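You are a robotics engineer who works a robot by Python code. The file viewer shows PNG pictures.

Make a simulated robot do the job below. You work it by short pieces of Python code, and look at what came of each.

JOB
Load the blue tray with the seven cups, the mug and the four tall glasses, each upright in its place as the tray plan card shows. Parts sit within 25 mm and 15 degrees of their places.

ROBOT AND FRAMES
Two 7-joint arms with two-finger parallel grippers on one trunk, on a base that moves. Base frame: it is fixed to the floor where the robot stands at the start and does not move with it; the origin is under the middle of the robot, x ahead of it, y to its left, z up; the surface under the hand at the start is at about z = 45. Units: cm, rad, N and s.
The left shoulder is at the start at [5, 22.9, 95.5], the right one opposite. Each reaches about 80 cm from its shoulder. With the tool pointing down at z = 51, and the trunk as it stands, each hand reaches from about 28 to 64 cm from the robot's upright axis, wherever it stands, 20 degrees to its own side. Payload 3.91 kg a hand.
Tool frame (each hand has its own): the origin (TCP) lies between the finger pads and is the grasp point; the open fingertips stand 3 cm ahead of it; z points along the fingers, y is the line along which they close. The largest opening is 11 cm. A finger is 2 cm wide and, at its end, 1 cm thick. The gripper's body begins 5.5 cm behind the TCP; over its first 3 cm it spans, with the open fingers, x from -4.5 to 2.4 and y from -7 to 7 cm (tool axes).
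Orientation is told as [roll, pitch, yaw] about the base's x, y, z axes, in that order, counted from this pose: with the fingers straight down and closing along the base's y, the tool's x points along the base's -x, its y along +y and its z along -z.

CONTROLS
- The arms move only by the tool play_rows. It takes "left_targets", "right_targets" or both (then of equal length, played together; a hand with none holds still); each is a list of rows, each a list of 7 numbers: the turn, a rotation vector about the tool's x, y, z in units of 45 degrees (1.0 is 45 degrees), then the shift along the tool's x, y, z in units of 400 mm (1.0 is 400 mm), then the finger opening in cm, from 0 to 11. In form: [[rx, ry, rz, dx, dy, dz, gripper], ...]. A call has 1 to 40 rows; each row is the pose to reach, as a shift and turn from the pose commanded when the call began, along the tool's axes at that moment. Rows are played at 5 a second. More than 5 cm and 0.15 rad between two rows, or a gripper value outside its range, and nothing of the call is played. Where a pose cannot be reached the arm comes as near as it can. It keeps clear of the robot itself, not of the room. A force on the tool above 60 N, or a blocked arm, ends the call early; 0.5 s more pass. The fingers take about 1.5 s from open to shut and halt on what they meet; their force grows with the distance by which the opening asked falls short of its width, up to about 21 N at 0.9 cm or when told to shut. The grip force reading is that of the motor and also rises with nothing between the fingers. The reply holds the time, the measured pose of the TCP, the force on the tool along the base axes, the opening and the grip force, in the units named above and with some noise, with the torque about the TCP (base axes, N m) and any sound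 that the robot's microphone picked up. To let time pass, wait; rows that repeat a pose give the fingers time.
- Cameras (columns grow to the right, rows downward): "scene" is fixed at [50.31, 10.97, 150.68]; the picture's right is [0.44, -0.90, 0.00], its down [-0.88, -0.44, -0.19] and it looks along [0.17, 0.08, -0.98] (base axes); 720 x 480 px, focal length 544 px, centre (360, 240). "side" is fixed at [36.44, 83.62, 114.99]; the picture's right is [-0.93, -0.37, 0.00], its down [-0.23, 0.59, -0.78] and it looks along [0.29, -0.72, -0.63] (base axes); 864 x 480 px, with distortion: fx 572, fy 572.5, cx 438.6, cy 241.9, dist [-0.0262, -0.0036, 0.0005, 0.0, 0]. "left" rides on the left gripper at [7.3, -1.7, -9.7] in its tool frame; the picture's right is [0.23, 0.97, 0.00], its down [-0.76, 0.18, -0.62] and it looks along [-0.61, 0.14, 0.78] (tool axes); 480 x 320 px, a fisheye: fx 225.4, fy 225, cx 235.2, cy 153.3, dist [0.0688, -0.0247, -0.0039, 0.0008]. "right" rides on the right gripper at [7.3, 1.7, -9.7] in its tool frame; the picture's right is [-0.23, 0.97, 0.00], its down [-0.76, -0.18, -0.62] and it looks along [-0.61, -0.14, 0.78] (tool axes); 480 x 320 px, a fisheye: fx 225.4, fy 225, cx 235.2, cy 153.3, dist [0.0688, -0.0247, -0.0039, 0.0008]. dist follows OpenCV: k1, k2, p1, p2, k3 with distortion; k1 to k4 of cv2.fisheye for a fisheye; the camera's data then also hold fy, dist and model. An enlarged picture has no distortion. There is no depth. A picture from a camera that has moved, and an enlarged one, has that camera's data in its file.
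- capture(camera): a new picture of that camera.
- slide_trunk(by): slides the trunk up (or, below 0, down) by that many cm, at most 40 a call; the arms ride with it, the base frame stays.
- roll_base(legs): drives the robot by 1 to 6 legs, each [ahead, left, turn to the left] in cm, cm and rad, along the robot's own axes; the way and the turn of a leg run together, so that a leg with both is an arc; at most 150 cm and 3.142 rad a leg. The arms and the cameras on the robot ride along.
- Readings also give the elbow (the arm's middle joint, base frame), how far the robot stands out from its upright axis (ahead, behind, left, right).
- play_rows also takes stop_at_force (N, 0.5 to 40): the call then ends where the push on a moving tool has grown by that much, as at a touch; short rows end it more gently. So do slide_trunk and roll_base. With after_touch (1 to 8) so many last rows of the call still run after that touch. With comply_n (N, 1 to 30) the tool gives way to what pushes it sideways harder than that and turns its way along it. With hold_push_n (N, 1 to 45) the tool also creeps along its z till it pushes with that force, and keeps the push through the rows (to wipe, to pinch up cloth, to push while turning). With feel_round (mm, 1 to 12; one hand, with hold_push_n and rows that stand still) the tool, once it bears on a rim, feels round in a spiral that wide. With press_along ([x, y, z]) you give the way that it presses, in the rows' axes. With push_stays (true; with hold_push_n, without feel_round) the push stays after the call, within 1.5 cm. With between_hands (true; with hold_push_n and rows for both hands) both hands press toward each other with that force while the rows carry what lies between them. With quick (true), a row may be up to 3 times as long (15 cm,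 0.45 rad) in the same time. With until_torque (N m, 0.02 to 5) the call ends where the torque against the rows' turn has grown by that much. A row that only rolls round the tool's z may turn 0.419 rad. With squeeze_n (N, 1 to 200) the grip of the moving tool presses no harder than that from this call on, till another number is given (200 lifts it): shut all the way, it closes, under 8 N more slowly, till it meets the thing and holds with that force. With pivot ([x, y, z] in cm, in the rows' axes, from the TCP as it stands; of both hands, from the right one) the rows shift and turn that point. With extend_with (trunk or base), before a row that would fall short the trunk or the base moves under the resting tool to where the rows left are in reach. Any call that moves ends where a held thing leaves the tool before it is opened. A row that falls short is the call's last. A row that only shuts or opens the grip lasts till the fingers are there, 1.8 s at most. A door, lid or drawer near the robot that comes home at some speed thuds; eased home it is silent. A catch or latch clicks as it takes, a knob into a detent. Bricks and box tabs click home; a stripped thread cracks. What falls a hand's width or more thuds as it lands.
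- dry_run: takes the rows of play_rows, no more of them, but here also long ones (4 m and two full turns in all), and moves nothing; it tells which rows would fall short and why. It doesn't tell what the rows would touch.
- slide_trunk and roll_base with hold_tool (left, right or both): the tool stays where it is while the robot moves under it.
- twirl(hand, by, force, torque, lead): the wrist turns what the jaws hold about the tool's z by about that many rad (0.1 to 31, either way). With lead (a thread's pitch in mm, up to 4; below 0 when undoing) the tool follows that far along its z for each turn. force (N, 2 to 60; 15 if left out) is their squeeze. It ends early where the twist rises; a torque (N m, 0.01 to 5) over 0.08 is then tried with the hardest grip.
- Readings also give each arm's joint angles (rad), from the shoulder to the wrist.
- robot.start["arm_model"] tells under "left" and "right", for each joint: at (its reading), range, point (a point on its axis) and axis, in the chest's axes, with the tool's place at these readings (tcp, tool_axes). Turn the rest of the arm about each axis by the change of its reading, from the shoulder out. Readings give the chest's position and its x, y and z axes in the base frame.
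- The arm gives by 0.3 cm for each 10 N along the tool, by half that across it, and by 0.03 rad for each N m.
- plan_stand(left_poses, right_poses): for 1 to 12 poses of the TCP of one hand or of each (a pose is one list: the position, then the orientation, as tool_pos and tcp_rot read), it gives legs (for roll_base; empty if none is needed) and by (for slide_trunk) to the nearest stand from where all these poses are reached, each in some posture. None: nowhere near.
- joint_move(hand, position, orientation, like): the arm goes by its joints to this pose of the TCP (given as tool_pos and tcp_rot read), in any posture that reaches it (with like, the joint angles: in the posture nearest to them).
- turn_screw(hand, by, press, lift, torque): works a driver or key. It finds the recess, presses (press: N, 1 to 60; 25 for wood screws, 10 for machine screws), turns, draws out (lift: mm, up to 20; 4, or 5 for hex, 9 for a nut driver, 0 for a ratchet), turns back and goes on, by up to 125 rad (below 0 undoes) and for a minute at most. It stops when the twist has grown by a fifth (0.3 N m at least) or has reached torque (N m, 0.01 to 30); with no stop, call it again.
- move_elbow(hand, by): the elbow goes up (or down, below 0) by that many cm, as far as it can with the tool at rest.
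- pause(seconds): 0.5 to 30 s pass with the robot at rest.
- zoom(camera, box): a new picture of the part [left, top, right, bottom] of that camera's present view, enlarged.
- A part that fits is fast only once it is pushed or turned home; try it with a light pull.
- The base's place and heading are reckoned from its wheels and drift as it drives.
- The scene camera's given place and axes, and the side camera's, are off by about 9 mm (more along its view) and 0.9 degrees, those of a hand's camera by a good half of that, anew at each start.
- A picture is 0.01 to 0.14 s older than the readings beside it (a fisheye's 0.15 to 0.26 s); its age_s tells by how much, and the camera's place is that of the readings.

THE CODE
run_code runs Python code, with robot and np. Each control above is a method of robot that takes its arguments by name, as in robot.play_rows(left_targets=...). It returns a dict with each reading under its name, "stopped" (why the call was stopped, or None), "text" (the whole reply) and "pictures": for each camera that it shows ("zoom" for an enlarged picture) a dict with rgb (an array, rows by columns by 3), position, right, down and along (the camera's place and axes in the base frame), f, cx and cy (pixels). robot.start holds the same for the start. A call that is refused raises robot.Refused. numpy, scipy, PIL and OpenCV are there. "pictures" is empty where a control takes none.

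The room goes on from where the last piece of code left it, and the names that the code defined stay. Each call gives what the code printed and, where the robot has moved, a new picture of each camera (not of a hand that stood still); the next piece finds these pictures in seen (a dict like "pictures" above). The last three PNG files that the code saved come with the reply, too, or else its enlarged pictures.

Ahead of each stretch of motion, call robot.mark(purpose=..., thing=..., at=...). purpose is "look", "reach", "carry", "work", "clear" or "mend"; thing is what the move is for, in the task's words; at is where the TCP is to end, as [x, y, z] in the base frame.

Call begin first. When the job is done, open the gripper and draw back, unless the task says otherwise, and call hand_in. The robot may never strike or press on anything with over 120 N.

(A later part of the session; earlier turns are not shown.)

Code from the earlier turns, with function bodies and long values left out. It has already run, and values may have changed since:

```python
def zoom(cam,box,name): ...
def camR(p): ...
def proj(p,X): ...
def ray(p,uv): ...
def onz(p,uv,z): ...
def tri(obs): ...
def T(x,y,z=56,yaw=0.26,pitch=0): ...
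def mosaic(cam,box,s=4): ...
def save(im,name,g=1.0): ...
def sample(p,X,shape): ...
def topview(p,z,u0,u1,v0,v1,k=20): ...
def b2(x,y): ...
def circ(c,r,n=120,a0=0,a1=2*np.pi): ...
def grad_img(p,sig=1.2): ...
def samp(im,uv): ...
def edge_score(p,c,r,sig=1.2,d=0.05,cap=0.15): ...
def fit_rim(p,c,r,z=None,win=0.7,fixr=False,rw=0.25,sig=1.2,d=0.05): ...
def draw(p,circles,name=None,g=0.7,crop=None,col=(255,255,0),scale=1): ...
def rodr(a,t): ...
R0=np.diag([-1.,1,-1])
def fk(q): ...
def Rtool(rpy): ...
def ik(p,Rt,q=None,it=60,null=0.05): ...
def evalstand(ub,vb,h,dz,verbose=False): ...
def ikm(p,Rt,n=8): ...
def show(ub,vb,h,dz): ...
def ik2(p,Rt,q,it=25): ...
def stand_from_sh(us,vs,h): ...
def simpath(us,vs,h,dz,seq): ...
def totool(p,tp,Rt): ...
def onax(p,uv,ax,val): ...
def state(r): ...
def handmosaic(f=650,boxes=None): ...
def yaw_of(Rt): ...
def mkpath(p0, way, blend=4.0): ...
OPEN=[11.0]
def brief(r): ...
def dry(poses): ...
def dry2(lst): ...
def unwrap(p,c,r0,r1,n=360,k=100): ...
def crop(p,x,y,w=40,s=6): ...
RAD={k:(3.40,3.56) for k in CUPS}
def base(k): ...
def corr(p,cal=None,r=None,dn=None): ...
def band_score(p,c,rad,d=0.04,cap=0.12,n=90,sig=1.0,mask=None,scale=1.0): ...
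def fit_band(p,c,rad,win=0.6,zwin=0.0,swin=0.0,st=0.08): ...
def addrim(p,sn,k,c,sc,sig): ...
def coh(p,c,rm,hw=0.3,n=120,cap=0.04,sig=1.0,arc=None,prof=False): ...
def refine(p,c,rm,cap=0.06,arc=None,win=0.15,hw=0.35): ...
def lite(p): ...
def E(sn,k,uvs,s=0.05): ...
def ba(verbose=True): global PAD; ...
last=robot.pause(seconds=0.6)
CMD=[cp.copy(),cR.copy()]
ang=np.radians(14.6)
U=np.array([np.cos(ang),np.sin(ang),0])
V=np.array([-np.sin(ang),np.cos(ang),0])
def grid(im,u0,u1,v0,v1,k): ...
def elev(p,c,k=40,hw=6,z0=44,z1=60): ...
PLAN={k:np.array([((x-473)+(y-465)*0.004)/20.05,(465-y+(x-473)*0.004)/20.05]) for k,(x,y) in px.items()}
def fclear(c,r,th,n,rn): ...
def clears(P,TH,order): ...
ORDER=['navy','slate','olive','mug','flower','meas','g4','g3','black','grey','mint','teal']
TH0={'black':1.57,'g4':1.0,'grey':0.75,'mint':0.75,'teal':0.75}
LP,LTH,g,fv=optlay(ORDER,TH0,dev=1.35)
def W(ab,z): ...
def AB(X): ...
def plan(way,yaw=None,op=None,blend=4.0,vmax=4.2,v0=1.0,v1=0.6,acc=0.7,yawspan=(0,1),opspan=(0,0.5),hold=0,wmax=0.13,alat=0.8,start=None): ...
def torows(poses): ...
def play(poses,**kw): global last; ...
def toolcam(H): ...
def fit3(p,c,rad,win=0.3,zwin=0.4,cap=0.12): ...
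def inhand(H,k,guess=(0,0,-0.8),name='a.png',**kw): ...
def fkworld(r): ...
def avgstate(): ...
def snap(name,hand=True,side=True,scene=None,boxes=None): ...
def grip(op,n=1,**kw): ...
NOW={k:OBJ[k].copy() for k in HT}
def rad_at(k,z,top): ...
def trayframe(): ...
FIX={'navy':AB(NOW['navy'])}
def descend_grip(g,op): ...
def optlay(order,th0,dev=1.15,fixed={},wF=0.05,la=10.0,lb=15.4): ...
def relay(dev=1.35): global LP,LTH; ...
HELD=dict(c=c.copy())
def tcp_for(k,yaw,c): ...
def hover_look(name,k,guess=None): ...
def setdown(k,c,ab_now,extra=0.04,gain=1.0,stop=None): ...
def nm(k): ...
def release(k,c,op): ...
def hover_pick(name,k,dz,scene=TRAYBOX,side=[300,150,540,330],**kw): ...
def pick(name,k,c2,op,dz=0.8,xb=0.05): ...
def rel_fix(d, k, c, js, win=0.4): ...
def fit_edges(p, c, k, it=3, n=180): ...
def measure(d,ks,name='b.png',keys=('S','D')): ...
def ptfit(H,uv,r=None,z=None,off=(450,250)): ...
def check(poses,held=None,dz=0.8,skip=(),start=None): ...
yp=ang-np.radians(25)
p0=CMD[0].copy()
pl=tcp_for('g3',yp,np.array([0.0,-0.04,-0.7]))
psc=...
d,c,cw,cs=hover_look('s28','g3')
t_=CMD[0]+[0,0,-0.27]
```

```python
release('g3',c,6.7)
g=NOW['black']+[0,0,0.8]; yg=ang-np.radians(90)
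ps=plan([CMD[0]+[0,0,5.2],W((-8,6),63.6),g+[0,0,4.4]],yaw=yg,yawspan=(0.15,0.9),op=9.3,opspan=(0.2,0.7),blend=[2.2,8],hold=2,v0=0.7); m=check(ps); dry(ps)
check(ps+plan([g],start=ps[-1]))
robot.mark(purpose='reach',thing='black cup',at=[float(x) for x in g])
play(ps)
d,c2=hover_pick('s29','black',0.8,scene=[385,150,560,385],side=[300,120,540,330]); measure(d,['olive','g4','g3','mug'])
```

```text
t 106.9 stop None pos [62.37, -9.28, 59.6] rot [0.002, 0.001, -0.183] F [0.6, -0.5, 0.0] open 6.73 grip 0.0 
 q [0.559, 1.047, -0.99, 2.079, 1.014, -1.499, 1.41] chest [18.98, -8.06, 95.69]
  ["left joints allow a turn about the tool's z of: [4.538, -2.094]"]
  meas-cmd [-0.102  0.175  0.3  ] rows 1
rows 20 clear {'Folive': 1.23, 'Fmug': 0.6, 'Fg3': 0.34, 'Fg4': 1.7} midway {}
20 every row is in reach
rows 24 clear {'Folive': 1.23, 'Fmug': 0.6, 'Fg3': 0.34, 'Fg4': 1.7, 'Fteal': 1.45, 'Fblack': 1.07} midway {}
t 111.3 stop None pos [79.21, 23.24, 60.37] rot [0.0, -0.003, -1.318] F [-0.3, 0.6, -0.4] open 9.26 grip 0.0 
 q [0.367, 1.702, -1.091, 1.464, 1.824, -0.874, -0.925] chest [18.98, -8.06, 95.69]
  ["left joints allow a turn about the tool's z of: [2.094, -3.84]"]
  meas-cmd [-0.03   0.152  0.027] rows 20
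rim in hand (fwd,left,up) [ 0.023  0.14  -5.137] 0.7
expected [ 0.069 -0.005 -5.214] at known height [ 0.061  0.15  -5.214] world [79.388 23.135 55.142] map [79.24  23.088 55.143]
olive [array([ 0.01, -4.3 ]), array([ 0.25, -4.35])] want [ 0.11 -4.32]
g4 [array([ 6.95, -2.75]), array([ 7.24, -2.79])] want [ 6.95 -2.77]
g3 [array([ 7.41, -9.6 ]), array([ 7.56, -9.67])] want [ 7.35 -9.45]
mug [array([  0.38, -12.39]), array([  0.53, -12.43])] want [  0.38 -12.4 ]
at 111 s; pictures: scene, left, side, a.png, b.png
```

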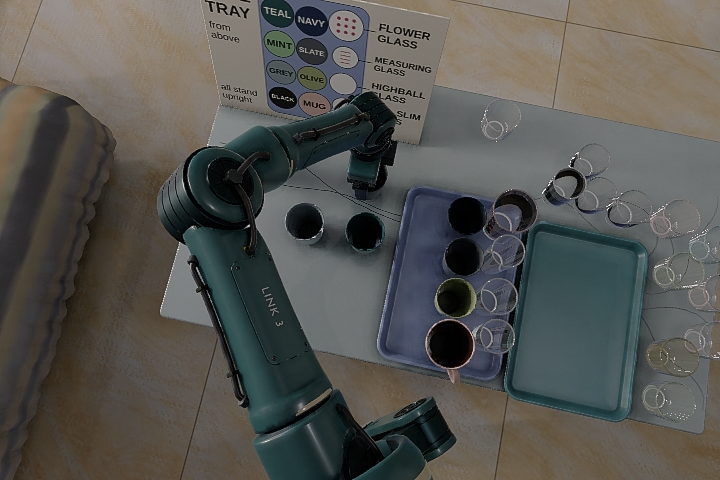

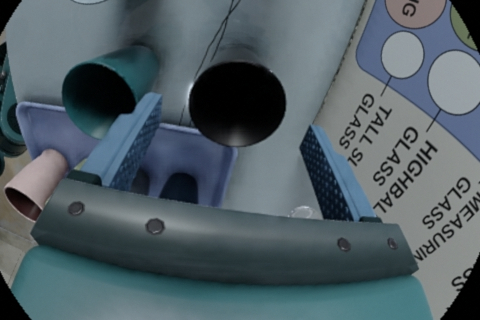

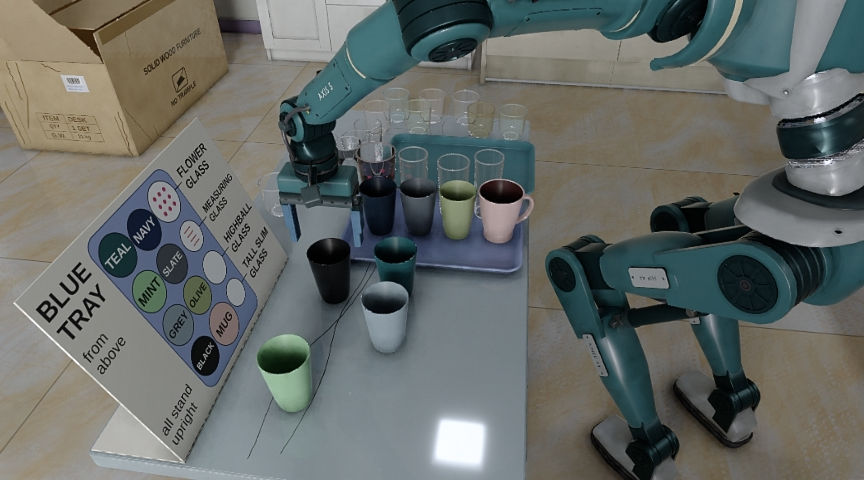

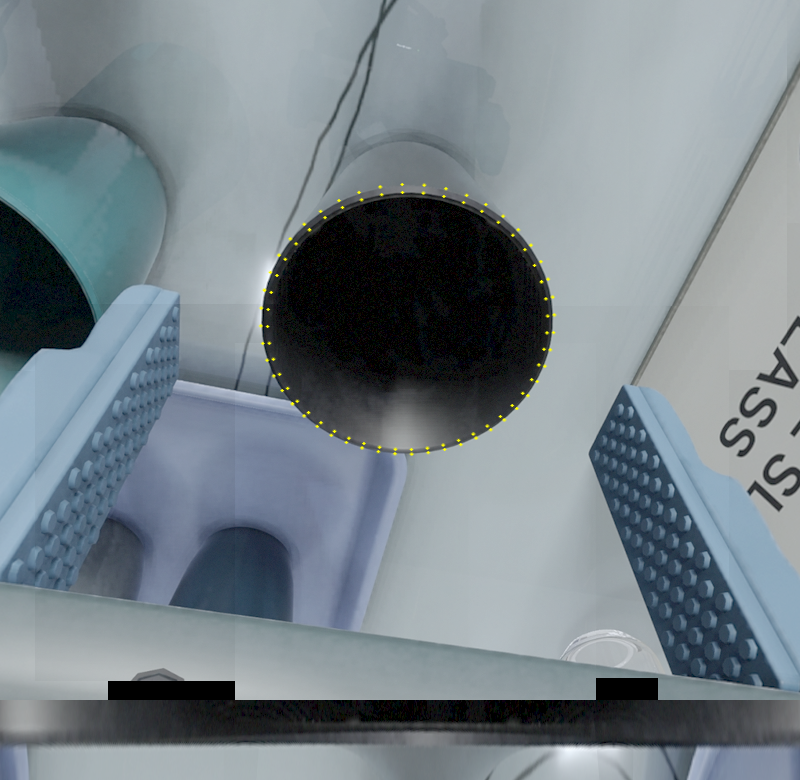

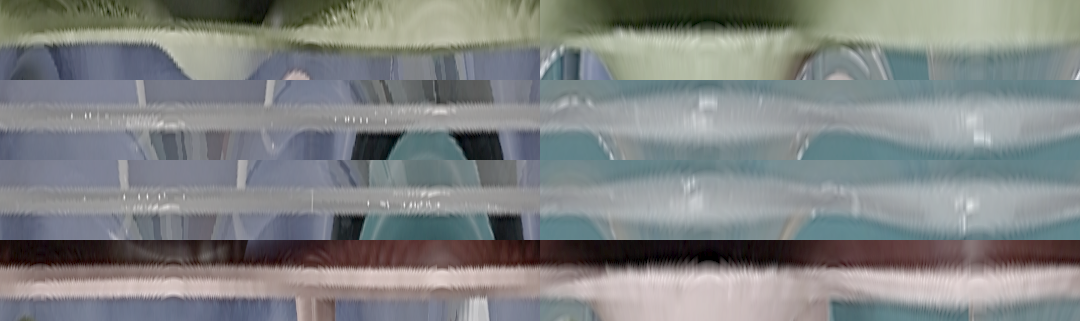

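```python
FIX['g3']=np.array([7.41,-9.61]); NOW['g3']=W(FIX['g3'],58.8)
c=pick('s30','black',c2,6.15)
def relay(dev=1.35,la=10.06,lb=15.45):
    global LP,LTH
    LP,LTH,g,fv=optlay(ORDER,TH0,dev=dev,fixed=FIX,la=la,lb=lb)
    for k in LP:
        if k not in FIX: print(k,np.round(LP[k],2),'dev',round(float(np.linalg.norm(LP[k]-PLAN[k])),2),round(np.degrees(LTH[k])))
    print({k:round(float(v),2) for k,v in g.items() if v<0.9})
relay(dev=1.25)
yp=yg; pl=tcp_for('black',yp,c); print(pl)
p0=CMD[0].copy()
psc=plan([p0+[0,0,4.4],W((-9.6,13),60.5),W((-9.3,-3),60.5),pl+[0,0,4]+1.0*V,pl+[0,0,1.5]+0.1*V],blend=[2.2,6,4,2],hold=2,vmax=3.5); m=check(psc,'black'); dry(psc)
```

```text
t 113.6 stop None pos [79.47, 23.25, 55.87] rot [0.0, -0.002, -1.318] F [-1.0, -0.6, 0.2] open 6.88 grip 16.6 
 q [0.342, 1.588, -1.107, 1.361, 1.791, -0.829, -0.941] chest [18.98, -8.06, 95.69]
  ["left joints allow a turn about the tool's z of: [1.92, -3.84]"]
  meas-cmd [ 0.037  0.122 -0.059] rows 6
rim in hand (fwd,left,up) [ 0.038 -0.036 -0.784] 0.65
black [ -7.64 -10.6 ] dev 1.25 90
grey [-7.64 -2.88] dev 0.87 39
mint [-7.64  4.85] dev 0.57 40
teal [-7.64 13.03] dev 0.74 39
{'black-mug': 0.38, 'grey-olive': 0.74, 'grey-black': 0.58, 'Fmint-navy': 0.6, 'mint-slate': 0.87, 'mint-grey': 0.59, 'teal-navy': 0.28}
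[57.673  5.044 56.214]
rows 20 clear {'teal': 1.72, 'tray': -0.36, 'mug': 0.63} midway {'teal': 1.72}
20 every row is in reach
at 114 s; pictures: scene, left, side, a.png
```

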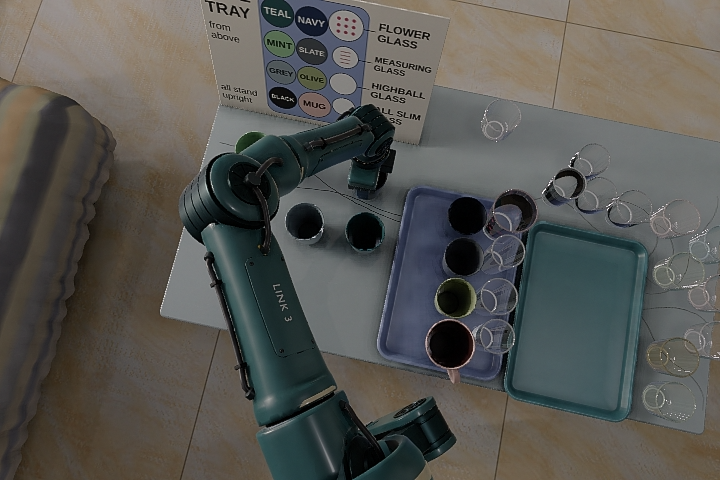

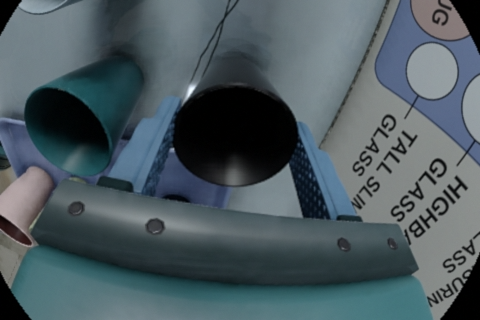

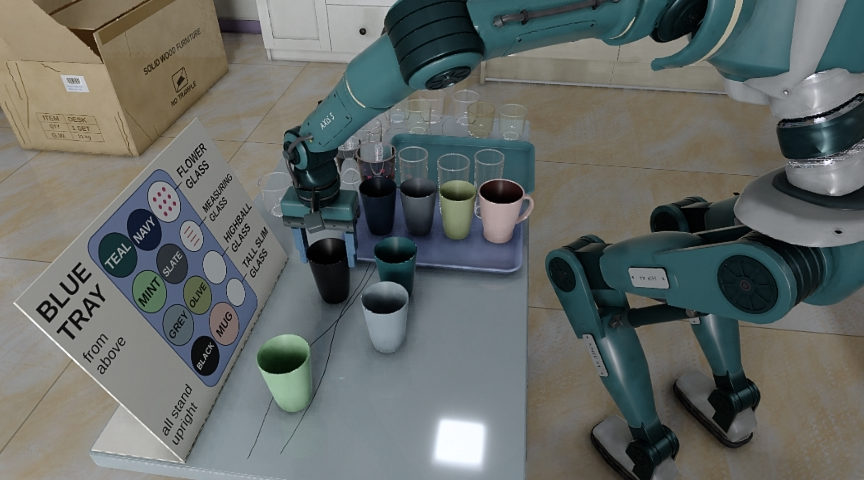

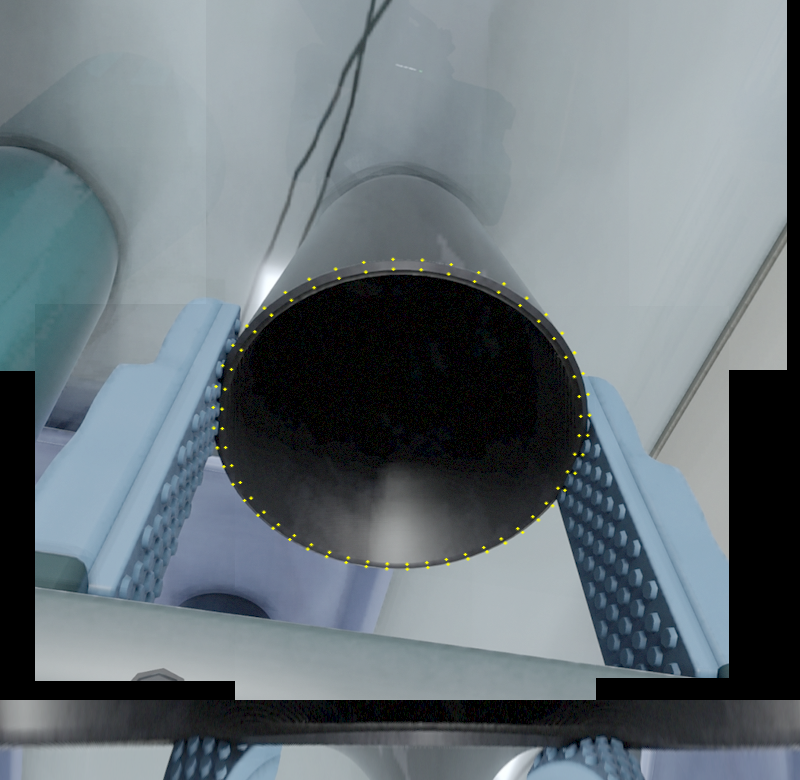

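```python
robot.mark(purpose='carry',thing='black cup',at=[float(x) for x in pl])
play(psc); d,c,cw,cs=hover_look('s31','black'); e=rel_fix(d,'black',c,['mug','olive'])
```

```text
t 117.7 stop None pos [57.67, 5.17, 57.66] rot [0.0, -0.002, -1.318] F [-0.5, -0.6, -0.1] open 6.87 grip 16.2 
 q [0.257, 1.569, -1.11, 2.321, 0.906, -0.986, 0.326] chest [18.99, -8.05, 95.69]
  ["left joints allow a turn about the tool's z of: [3.316, -2.618]"]
  meas-cmd [ 0.022  0.029 -0.054] rows 20
rim in hand (fwd,left,up) [ 0.035 -0.025 -0.732] 0.59
rim by reading [57.655  5.128 56.928] [ -7.764 -10.563] by side cam [ -7.685 -10.567] want [ -7.64  -10.602]
 via mug hand is off by (a,b) [0.033 0.081] 0.33
 via olive hand is off by (a,b) [-0.034  0.123] 0.31
at 118 s; pictures: scene, left, side, a.png, c.png, b.png
```

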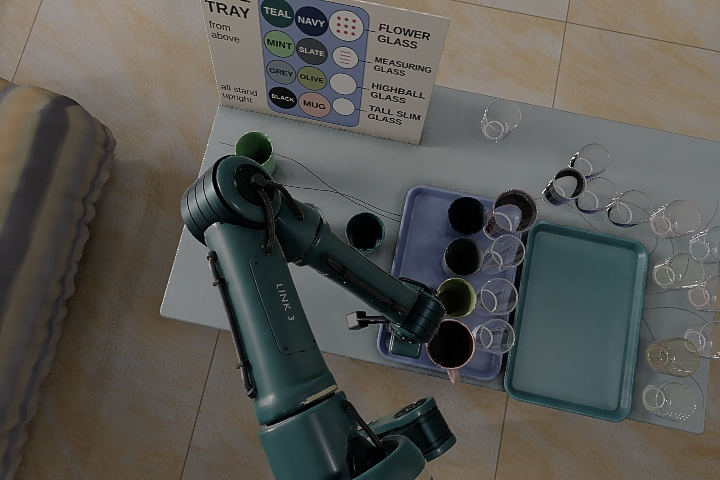

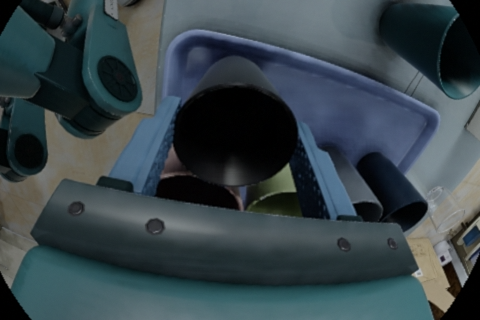

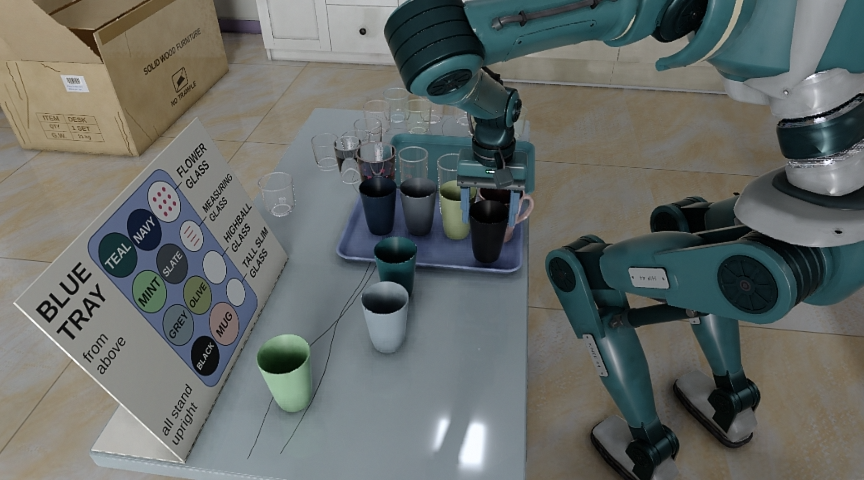

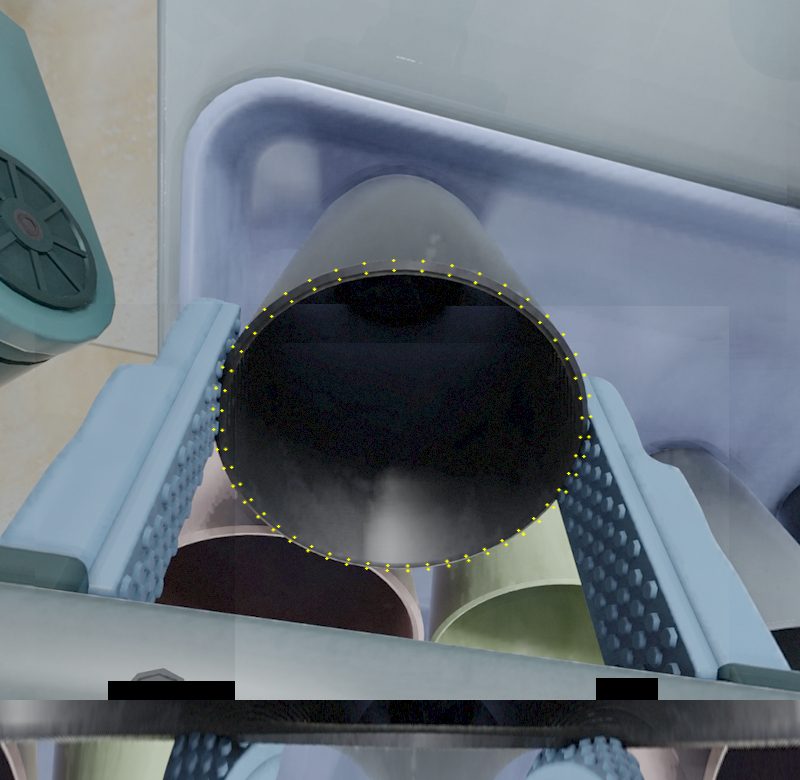

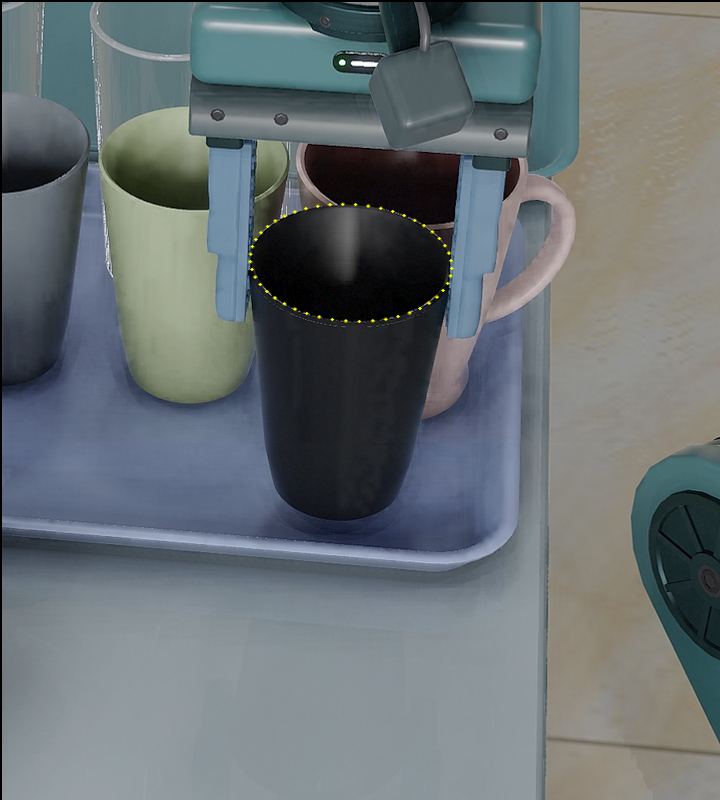

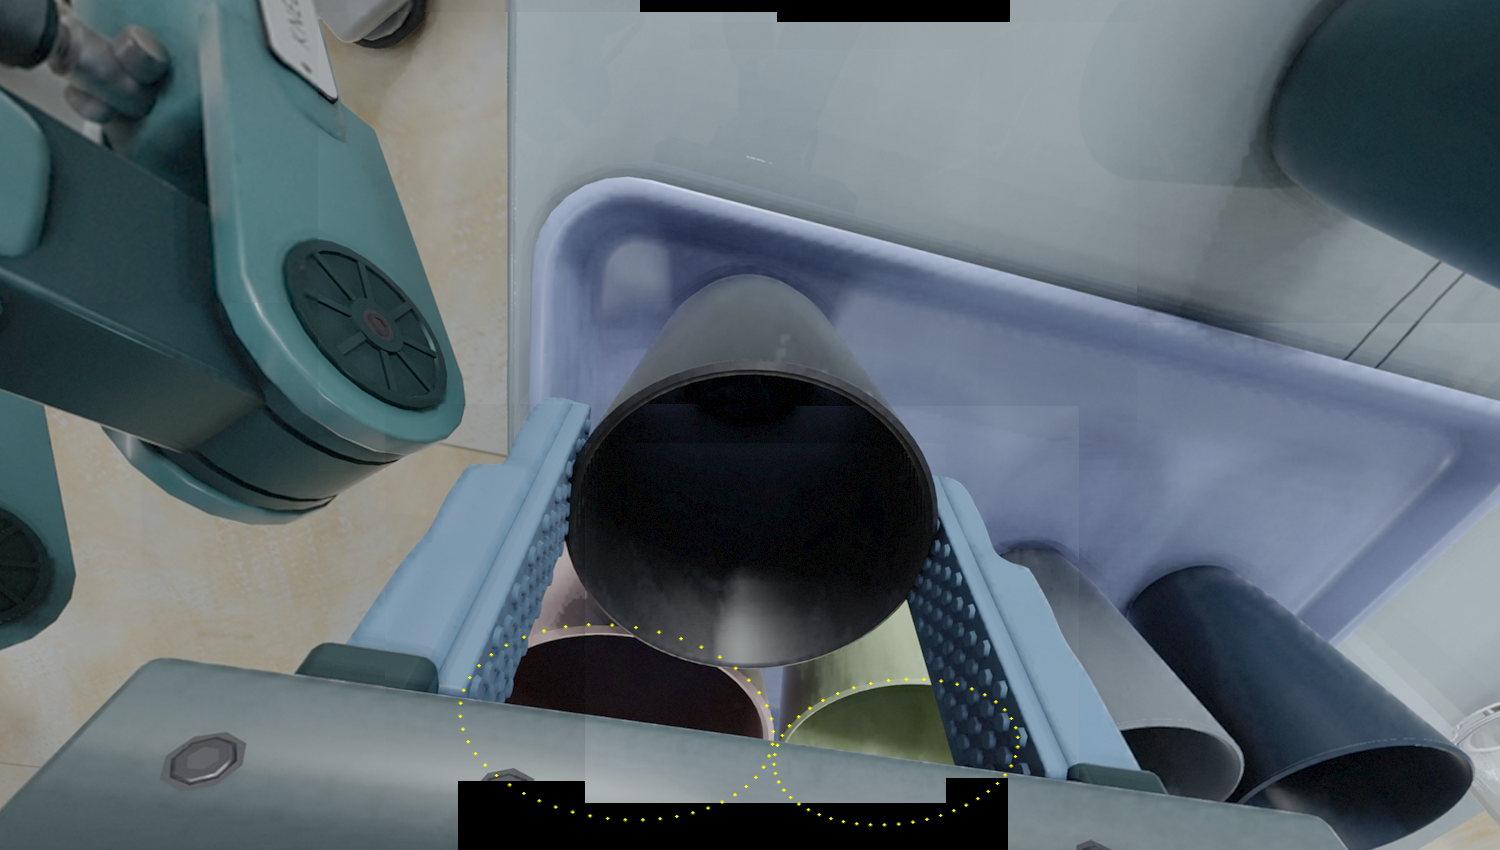

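```python
setdown('black',c,(-7.78,-10.52),extra=0.1,gain=1.0)
```

```text
t 119.0 stop None pos [57.49, 5.16, 56.16] rot [0.002, -0.002, -1.318] F [1.0, 0.6, 2.4] open 6.87 grip 16.0 
 q [0.239, 1.531, -1.122, 2.292, 0.864, -0.981, 0.339] chest [18.97, -8.06, 95.7]
  ["left joints allow a turn about the tool's z of: [3.316, -2.618]"]
  meas-cmd [-0.114  0.175  0.044] rows 6
rim by reading [ -7.799 -10.738] 55.42818300913728
at 119 s; pictures: scene, left, side
```

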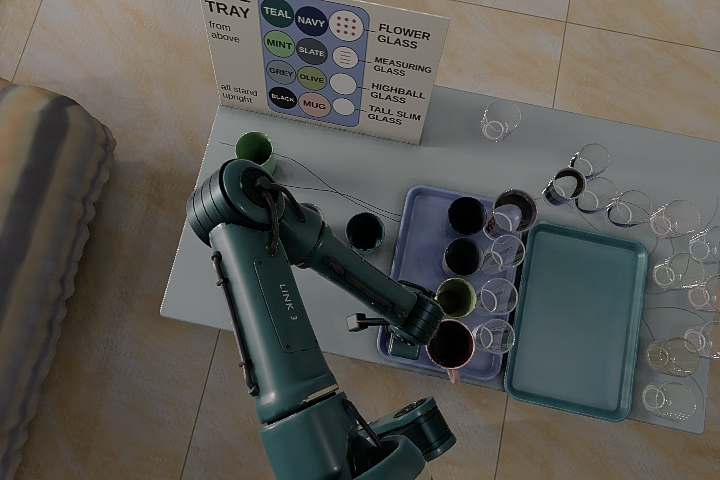

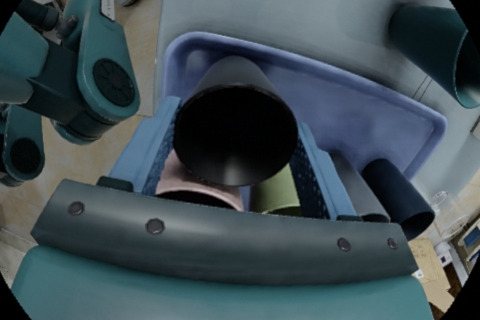

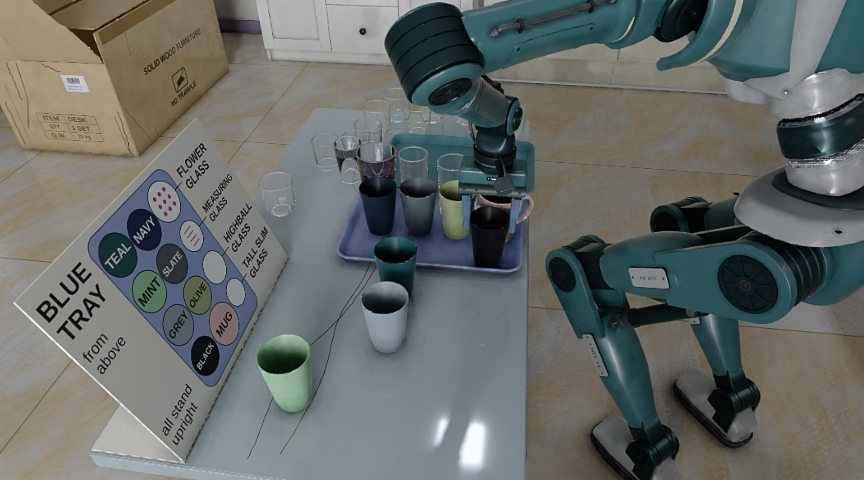

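```python
release('black',c,7.95)
g=NOW['grey']+[0,0,0.8]; yg=ang-np.radians(141)
ps=plan([CMD[0]+[0,0,5.0],g+[0,0,4.4]],yaw=yg,yawspan=(0.2,0.95),op=9.3,opspan=(0.25,0.7),blend=[2.2],hold=2,v0=0.8); m=check(ps); dry(ps)
check(ps+plan([g],start=ps[-1]))
robot.mark(purpose='reach',thing='grey cup',at=[float(x) for x in g])
play(ps)
d,c2=hover_pick('s32','grey',0.8,scene=[370,150,560,385],side=[300,120,540,330]); measure(d,['olive','black','mug'])
```

```text
t 119.6 stop None pos [57.51, 5.22, 56.0] rot [0.002, -0.002, -1.318] F [-1.3, 0.4, 0.1] open 7.99 grip 0.1 
 q [0.237, 1.524, -1.124, 2.286, 0.859, -0.981, 0.34] chest [18.98, -8.06, 95.69]
  ["left joints allow a turn about the tool's z of: [3.316, -2.618]"]
  meas-cmd [-0.094  0.235 -0.116] rows 1
rows 17 clear {'Fblack': 0.29} midway {}
17 every row is in reach
rows 21 clear {'Fblack': 0.29, 'Fgrey': 1.08} midway {}
t 123.1 stop None pos [65.9, 29.56, 60.28] rot [0.003, -0.002, -2.202] F [-0.6, -0.1, 0.0] open 9.31 grip 0.0 
 q [0.347, 2.002, -1.522, 1.829, 1.99, -0.429, -1.948] chest [18.98, -8.06, 95.72]
  ["left joints allow a turn about the tool's z of: [1.047, -5.585]"]
  meas-cmd [-0.124  0.148 -0.059] rows 17
rim in hand (fwd,left,up) [-0.031  0.321 -5.177] 0.62
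expected [ 0.018  0.086 -5.171] at known height [-0.034  0.32  -5.171] world [66.244 29.315 55.139] map [66.024 29.412 55.139]
olive [array([ 0.02, -4.29]), array([ 0.25, -4.36])] want [ 0.11 -4.32]
black [array([ -7.73, -10.8 ]), array([ -7.57, -10.82])] want [ -7.64  -10.602]
mug [array([  0.38, -12.39]), array([  0.53, -12.43])] want [  0.38 -12.4 ]
at 123 s; pictures: scene, left, side, a.png, b.png
```

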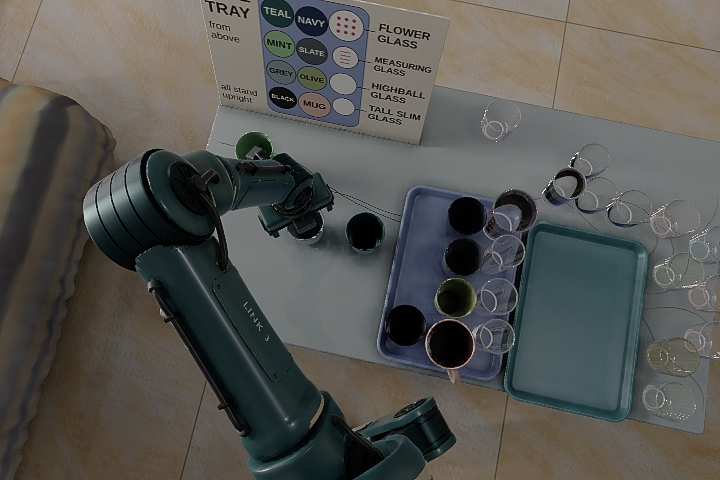

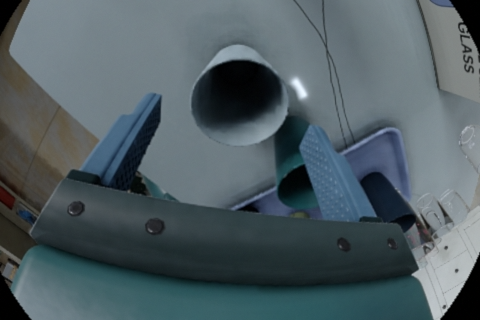

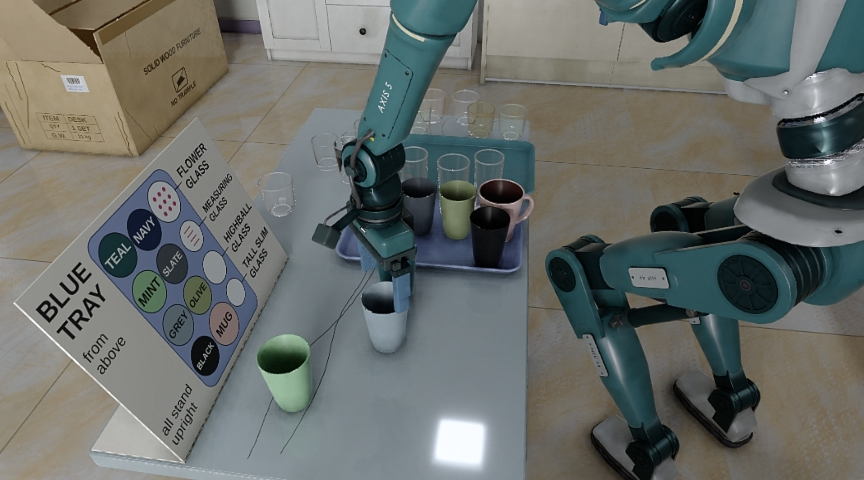

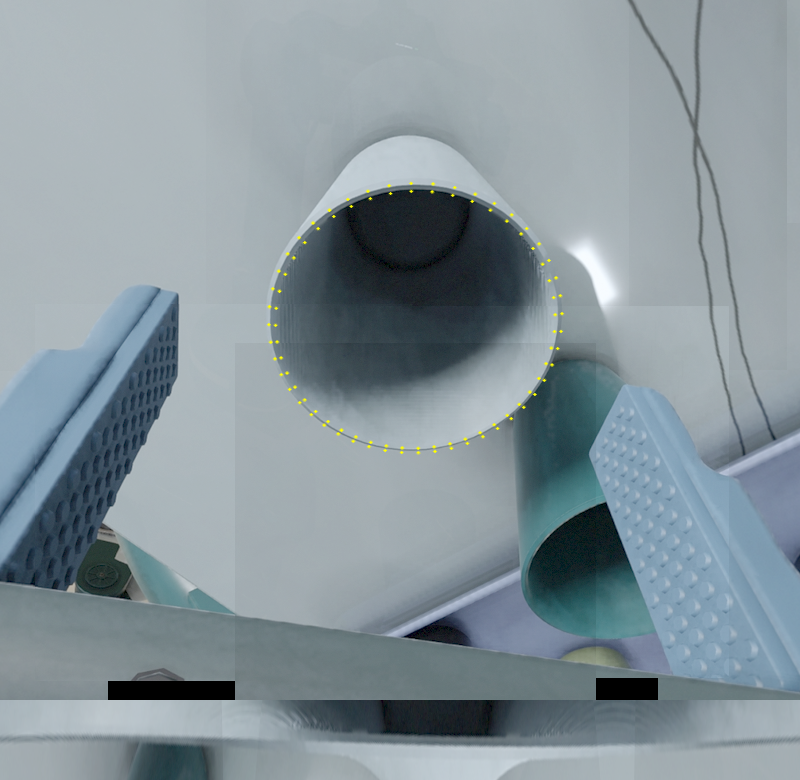

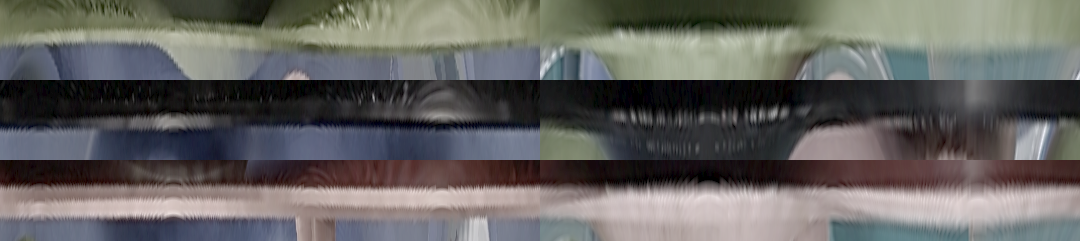

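```python
FIX['black']=np.array([-7.73,-10.81]); NOW['black']=W(FIX['black'],55.45)
c=pick('s33','grey',np.array([-0.02,0.27,-5.17]),6.15)
relay(dev=1.25,la=10.12,lb=15.5)
yp=ang+LTH['grey']-np.pi; pl=tcp_for('grey',yp,c); print(pl)
p0=CMD[0].copy()
psc=plan([p0+[0,0,4.4]-1.0*U,W((-20,-5.3),60.6),pl+[0,0,4.2]+0.7*V+0.2*U,pl+[0,0,2.6]],yaw=yp,blend=[2.2,7,1.5],hold=2,vmax=3.5); m=check(psc,'grey'); dry(psc)
check(psc+plan([pl],start=psc[-1]),'grey')
```

```text
t 125.0 stop None pos [66.31, 29.38, 55.88] rot [-0.001, -0.005, -2.21] F [1.1, 0.2, -0.5] open 6.94 grip 17.4 
 q [0.318, 1.868, -1.536, 1.733, 1.937, -0.377, -1.904] chest [18.98, -8.05, 95.72]
  ["left joints allow a turn about the tool's z of: [1.047, -5.585]"]
  meas-cmd [-0.011  0.1   -0.089] rows 6
rim in hand (fwd,left,up) [ 0.118  0.041 -0.822] 0.58
grey [-7.7 -3. ] dev 0.74 40
mint [-7.7  4.8] dev 0.52 40
teal [-7.7  13.08] dev 0.79 39
{'grey-olive': 0.78, 'grey-black': 0.67, 'Fmint-navy': 0.67, 'mint-grey': 0.67, 'teal-navy': 0.36}
[65.022  7.092 56.252]
rows 16 clear {'teal': 1.12, 'tray': 0.82, 'black': 0.96, 'Fblack': 1.63, 'olive': 1.13, 'Folive': 1.67} midway {'teal': 1.12, 'black': 1.89}
16 every row is in reach
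rows 19 clear {'teal': 1.12, 'tray': -0.29, 'black': 0.73, 'Fblack': 1.6, 'olive': 0.9, 'Folive': 1.64} midway {'teal': 1.12, 'black': 1.37}
at 125 s; pictures: scene, left, side, a.png
```

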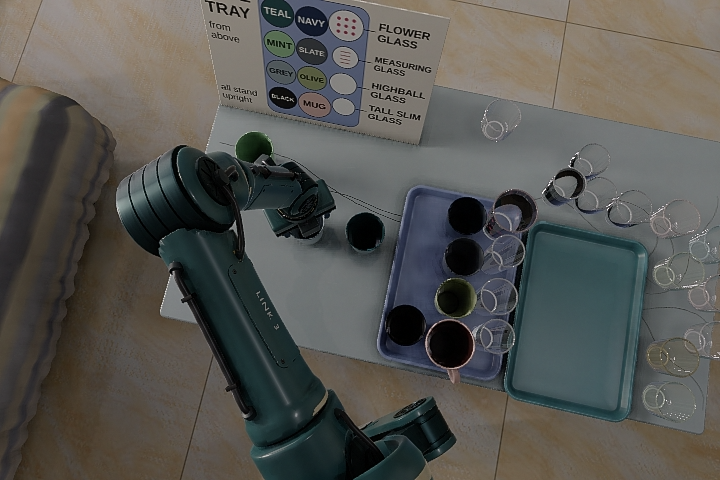

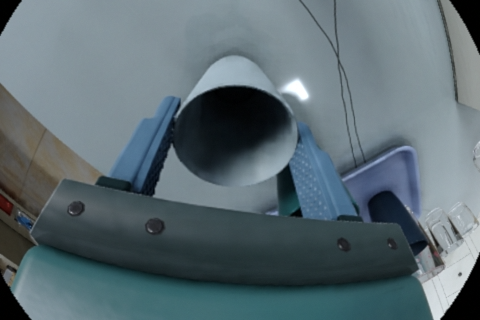

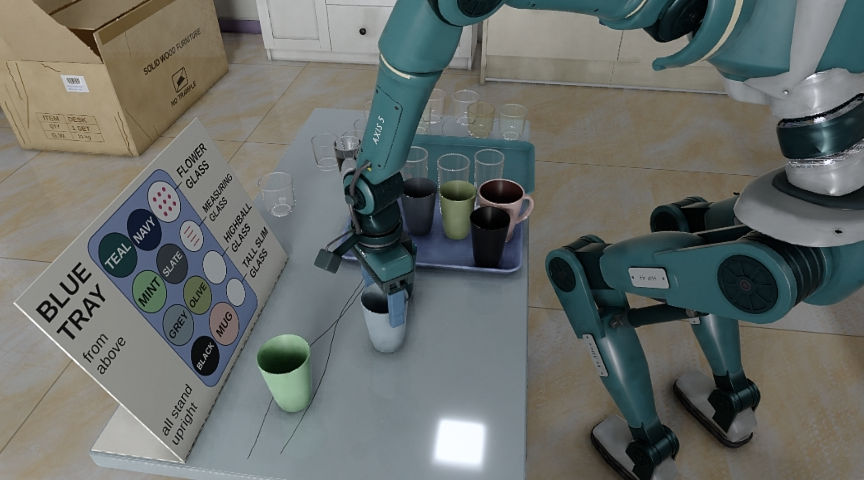

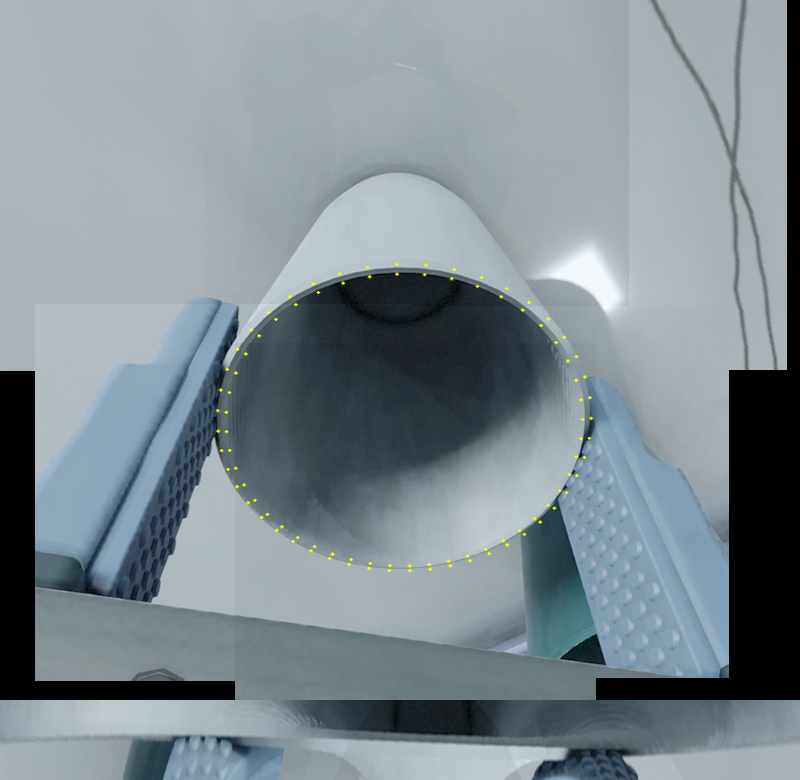

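```python
c=np.array([0.02,-0.045,-0.74]); HELD['c']=c.copy(); LP['grey']=np.array([-7.55,-3.05]); pl=tcp_for('grey',yp,c)
psc=plan([p0+[0,0,4.4]-1.2*U,W((-20,-5.8),60.6),pl+[0,0,4.3]+0.7*V+0.1*U,pl+[0,0,1.5]],yaw=yp,blend=[2.2,7,1.5],hold=2,vmax=3.5); m=check(psc,'grey')
robot.mark(purpose='carry',thing='grey cup',at=[float(x) for x in pl])
play(psc); d,c_,cw,cs=hover_look('s34','grey'); e=rel_fix(d,'grey',c,['black','olive','slate']); tp,Rt=state(last); print(AB(tp+Rt@R0@c))
```

```text
rows 17 clear {'teal': 1.48, 'tray': -0.16, 'black': 0.79, 'Fblack': 1.41, 'olive': 0.74, 'Folive': 1.38} midway {'teal': 1.48, 'black': 1.32}
t 128.6 stop None pos [64.96, 6.89, 57.61] rot [-0.001, -0.001, -2.203] F [0.8, 0.2, -0.7] open 6.91 grip 17.6 
 q [0.23, 1.587, -0.969, 2.103, 1.154, -0.941, -0.857] chest [18.99, -8.05, 95.72]
  ["left joints allow a turn about the tool's z of: [2.094, -3.84]"]
  meas-cmd [-0.067  0.085 -0.06 ] rows 17
rim in hand (fwd,left,up) [-0.034 -0.058 -0.673] 0.64
rim by reading [64.933  6.951 56.937] [-7.693 -3.061] by side cam [-7.605 -3.268] want [-7.55 -3.05]
 via black hand is off by (a,b) [0.038 0.002] 0.31
 via olive hand is off by (a,b) [-0.303  0.324] 0.27
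 via slate hand is off by (a,b) [-0.101  0.   ] 0.42
[-7.65  -3.094]
at 129 s; pictures: scene, left, side, a.png, c.png, b.png
```

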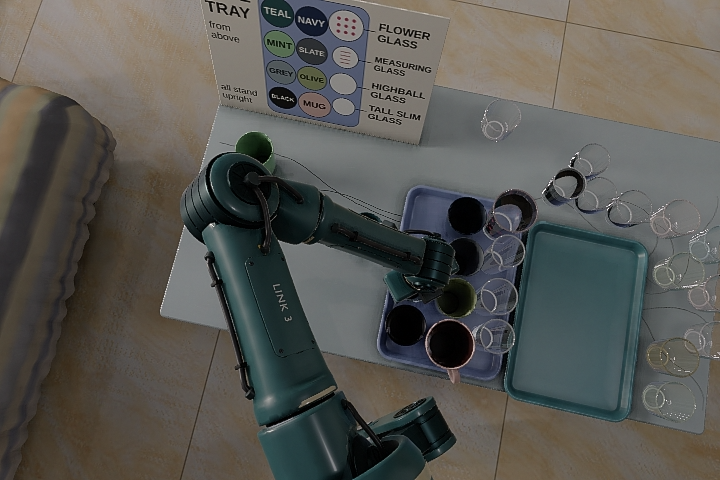

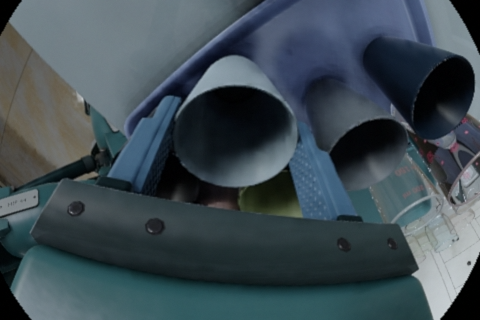

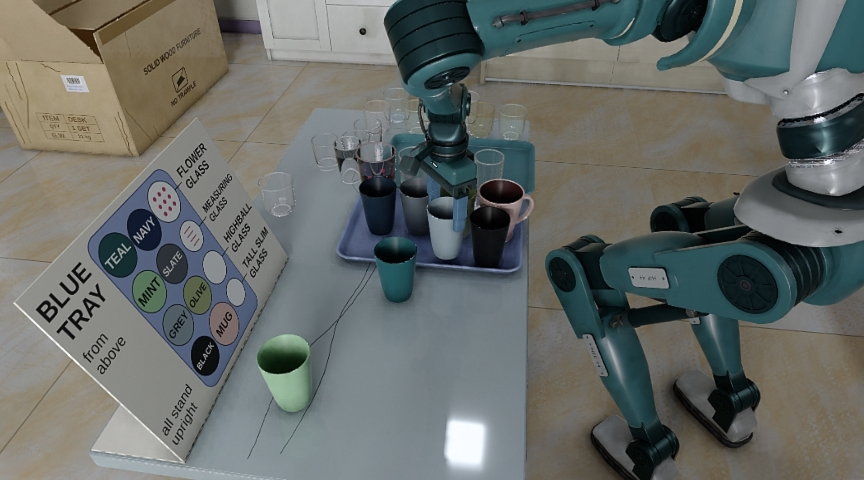

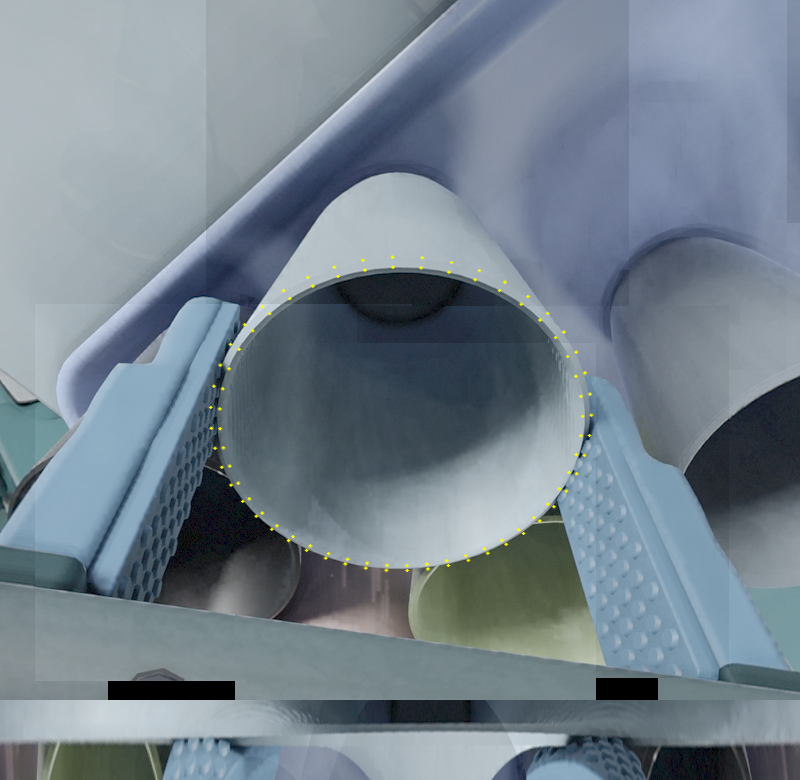

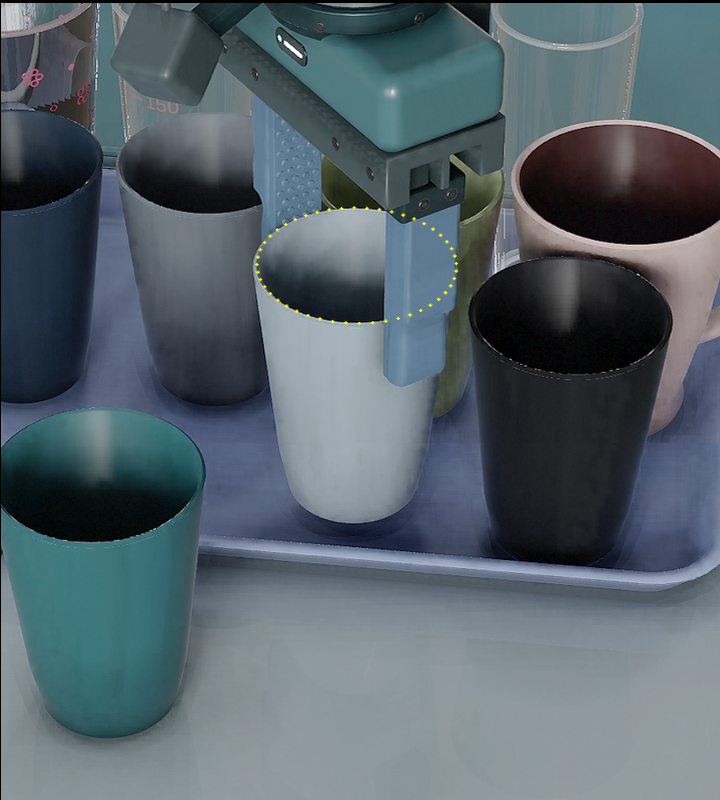

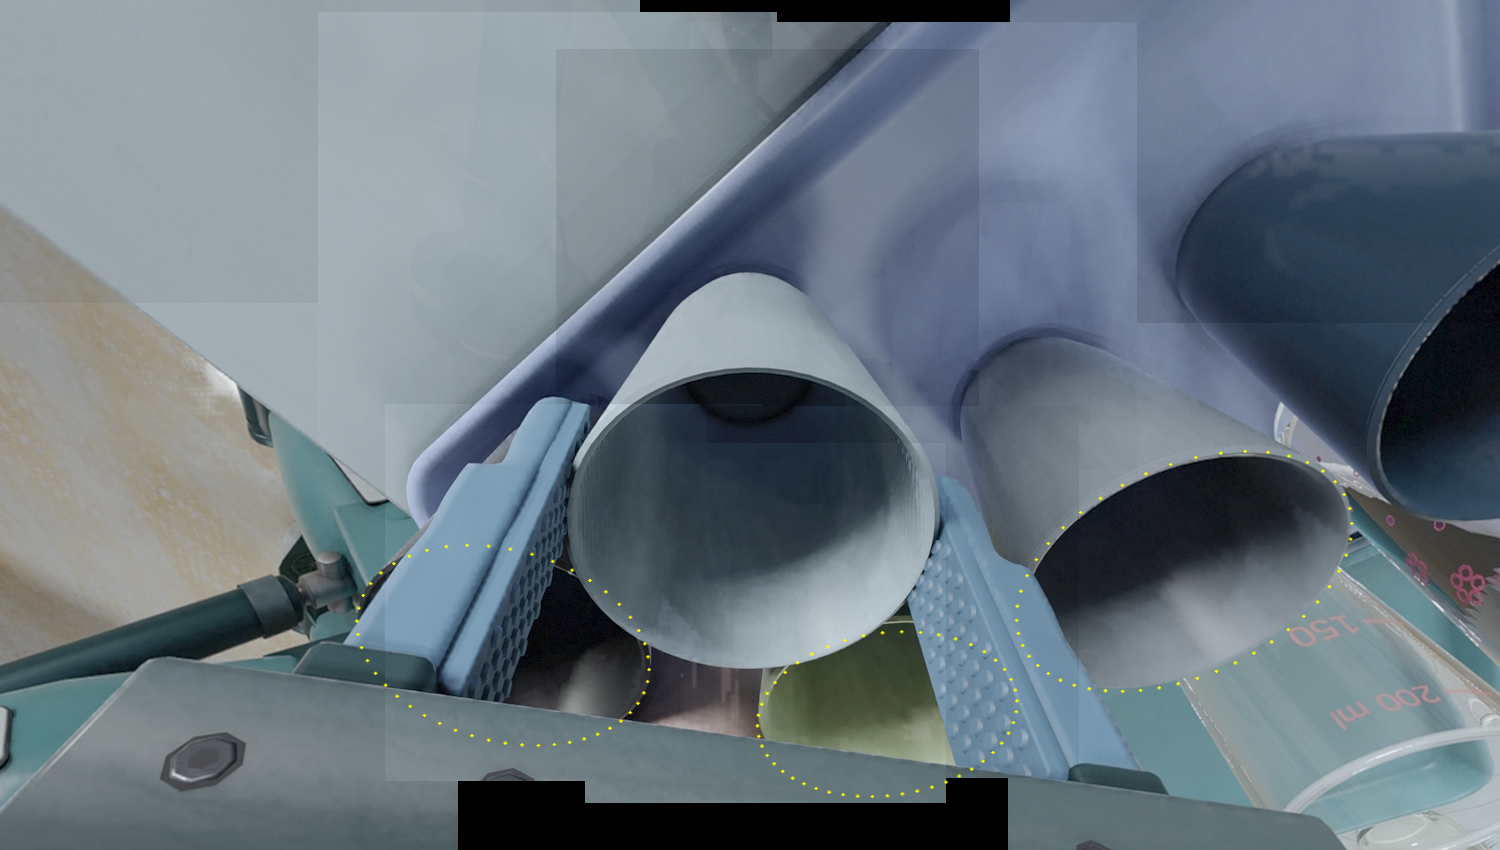

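```python
c=np.array([-0.01,-0.05,-0.71])
setdown('grey',c,(-7.72,-3.12),extra=0.1,gain=1.0)
```

```text
t 129.9 stop None pos [65.06, 6.94, 56.27] rot [0.001, -0.001, -2.203] F [-1.1, 0.6, 3.3] open 6.91 grip 17.8 
 q [0.218, 1.548, -0.977, 2.068, 1.126, -0.934, -0.857] chest [18.96, -8.06, 95.73]
  ["left joints allow a turn about the tool's z of: [2.094, -3.84]"]
  meas-cmd [-0.078  0.282  0.17 ] rows 6
rim by reading [-7.695 -2.964] 55.559940710034766
at 130 s; pictures: scene, left, side
```

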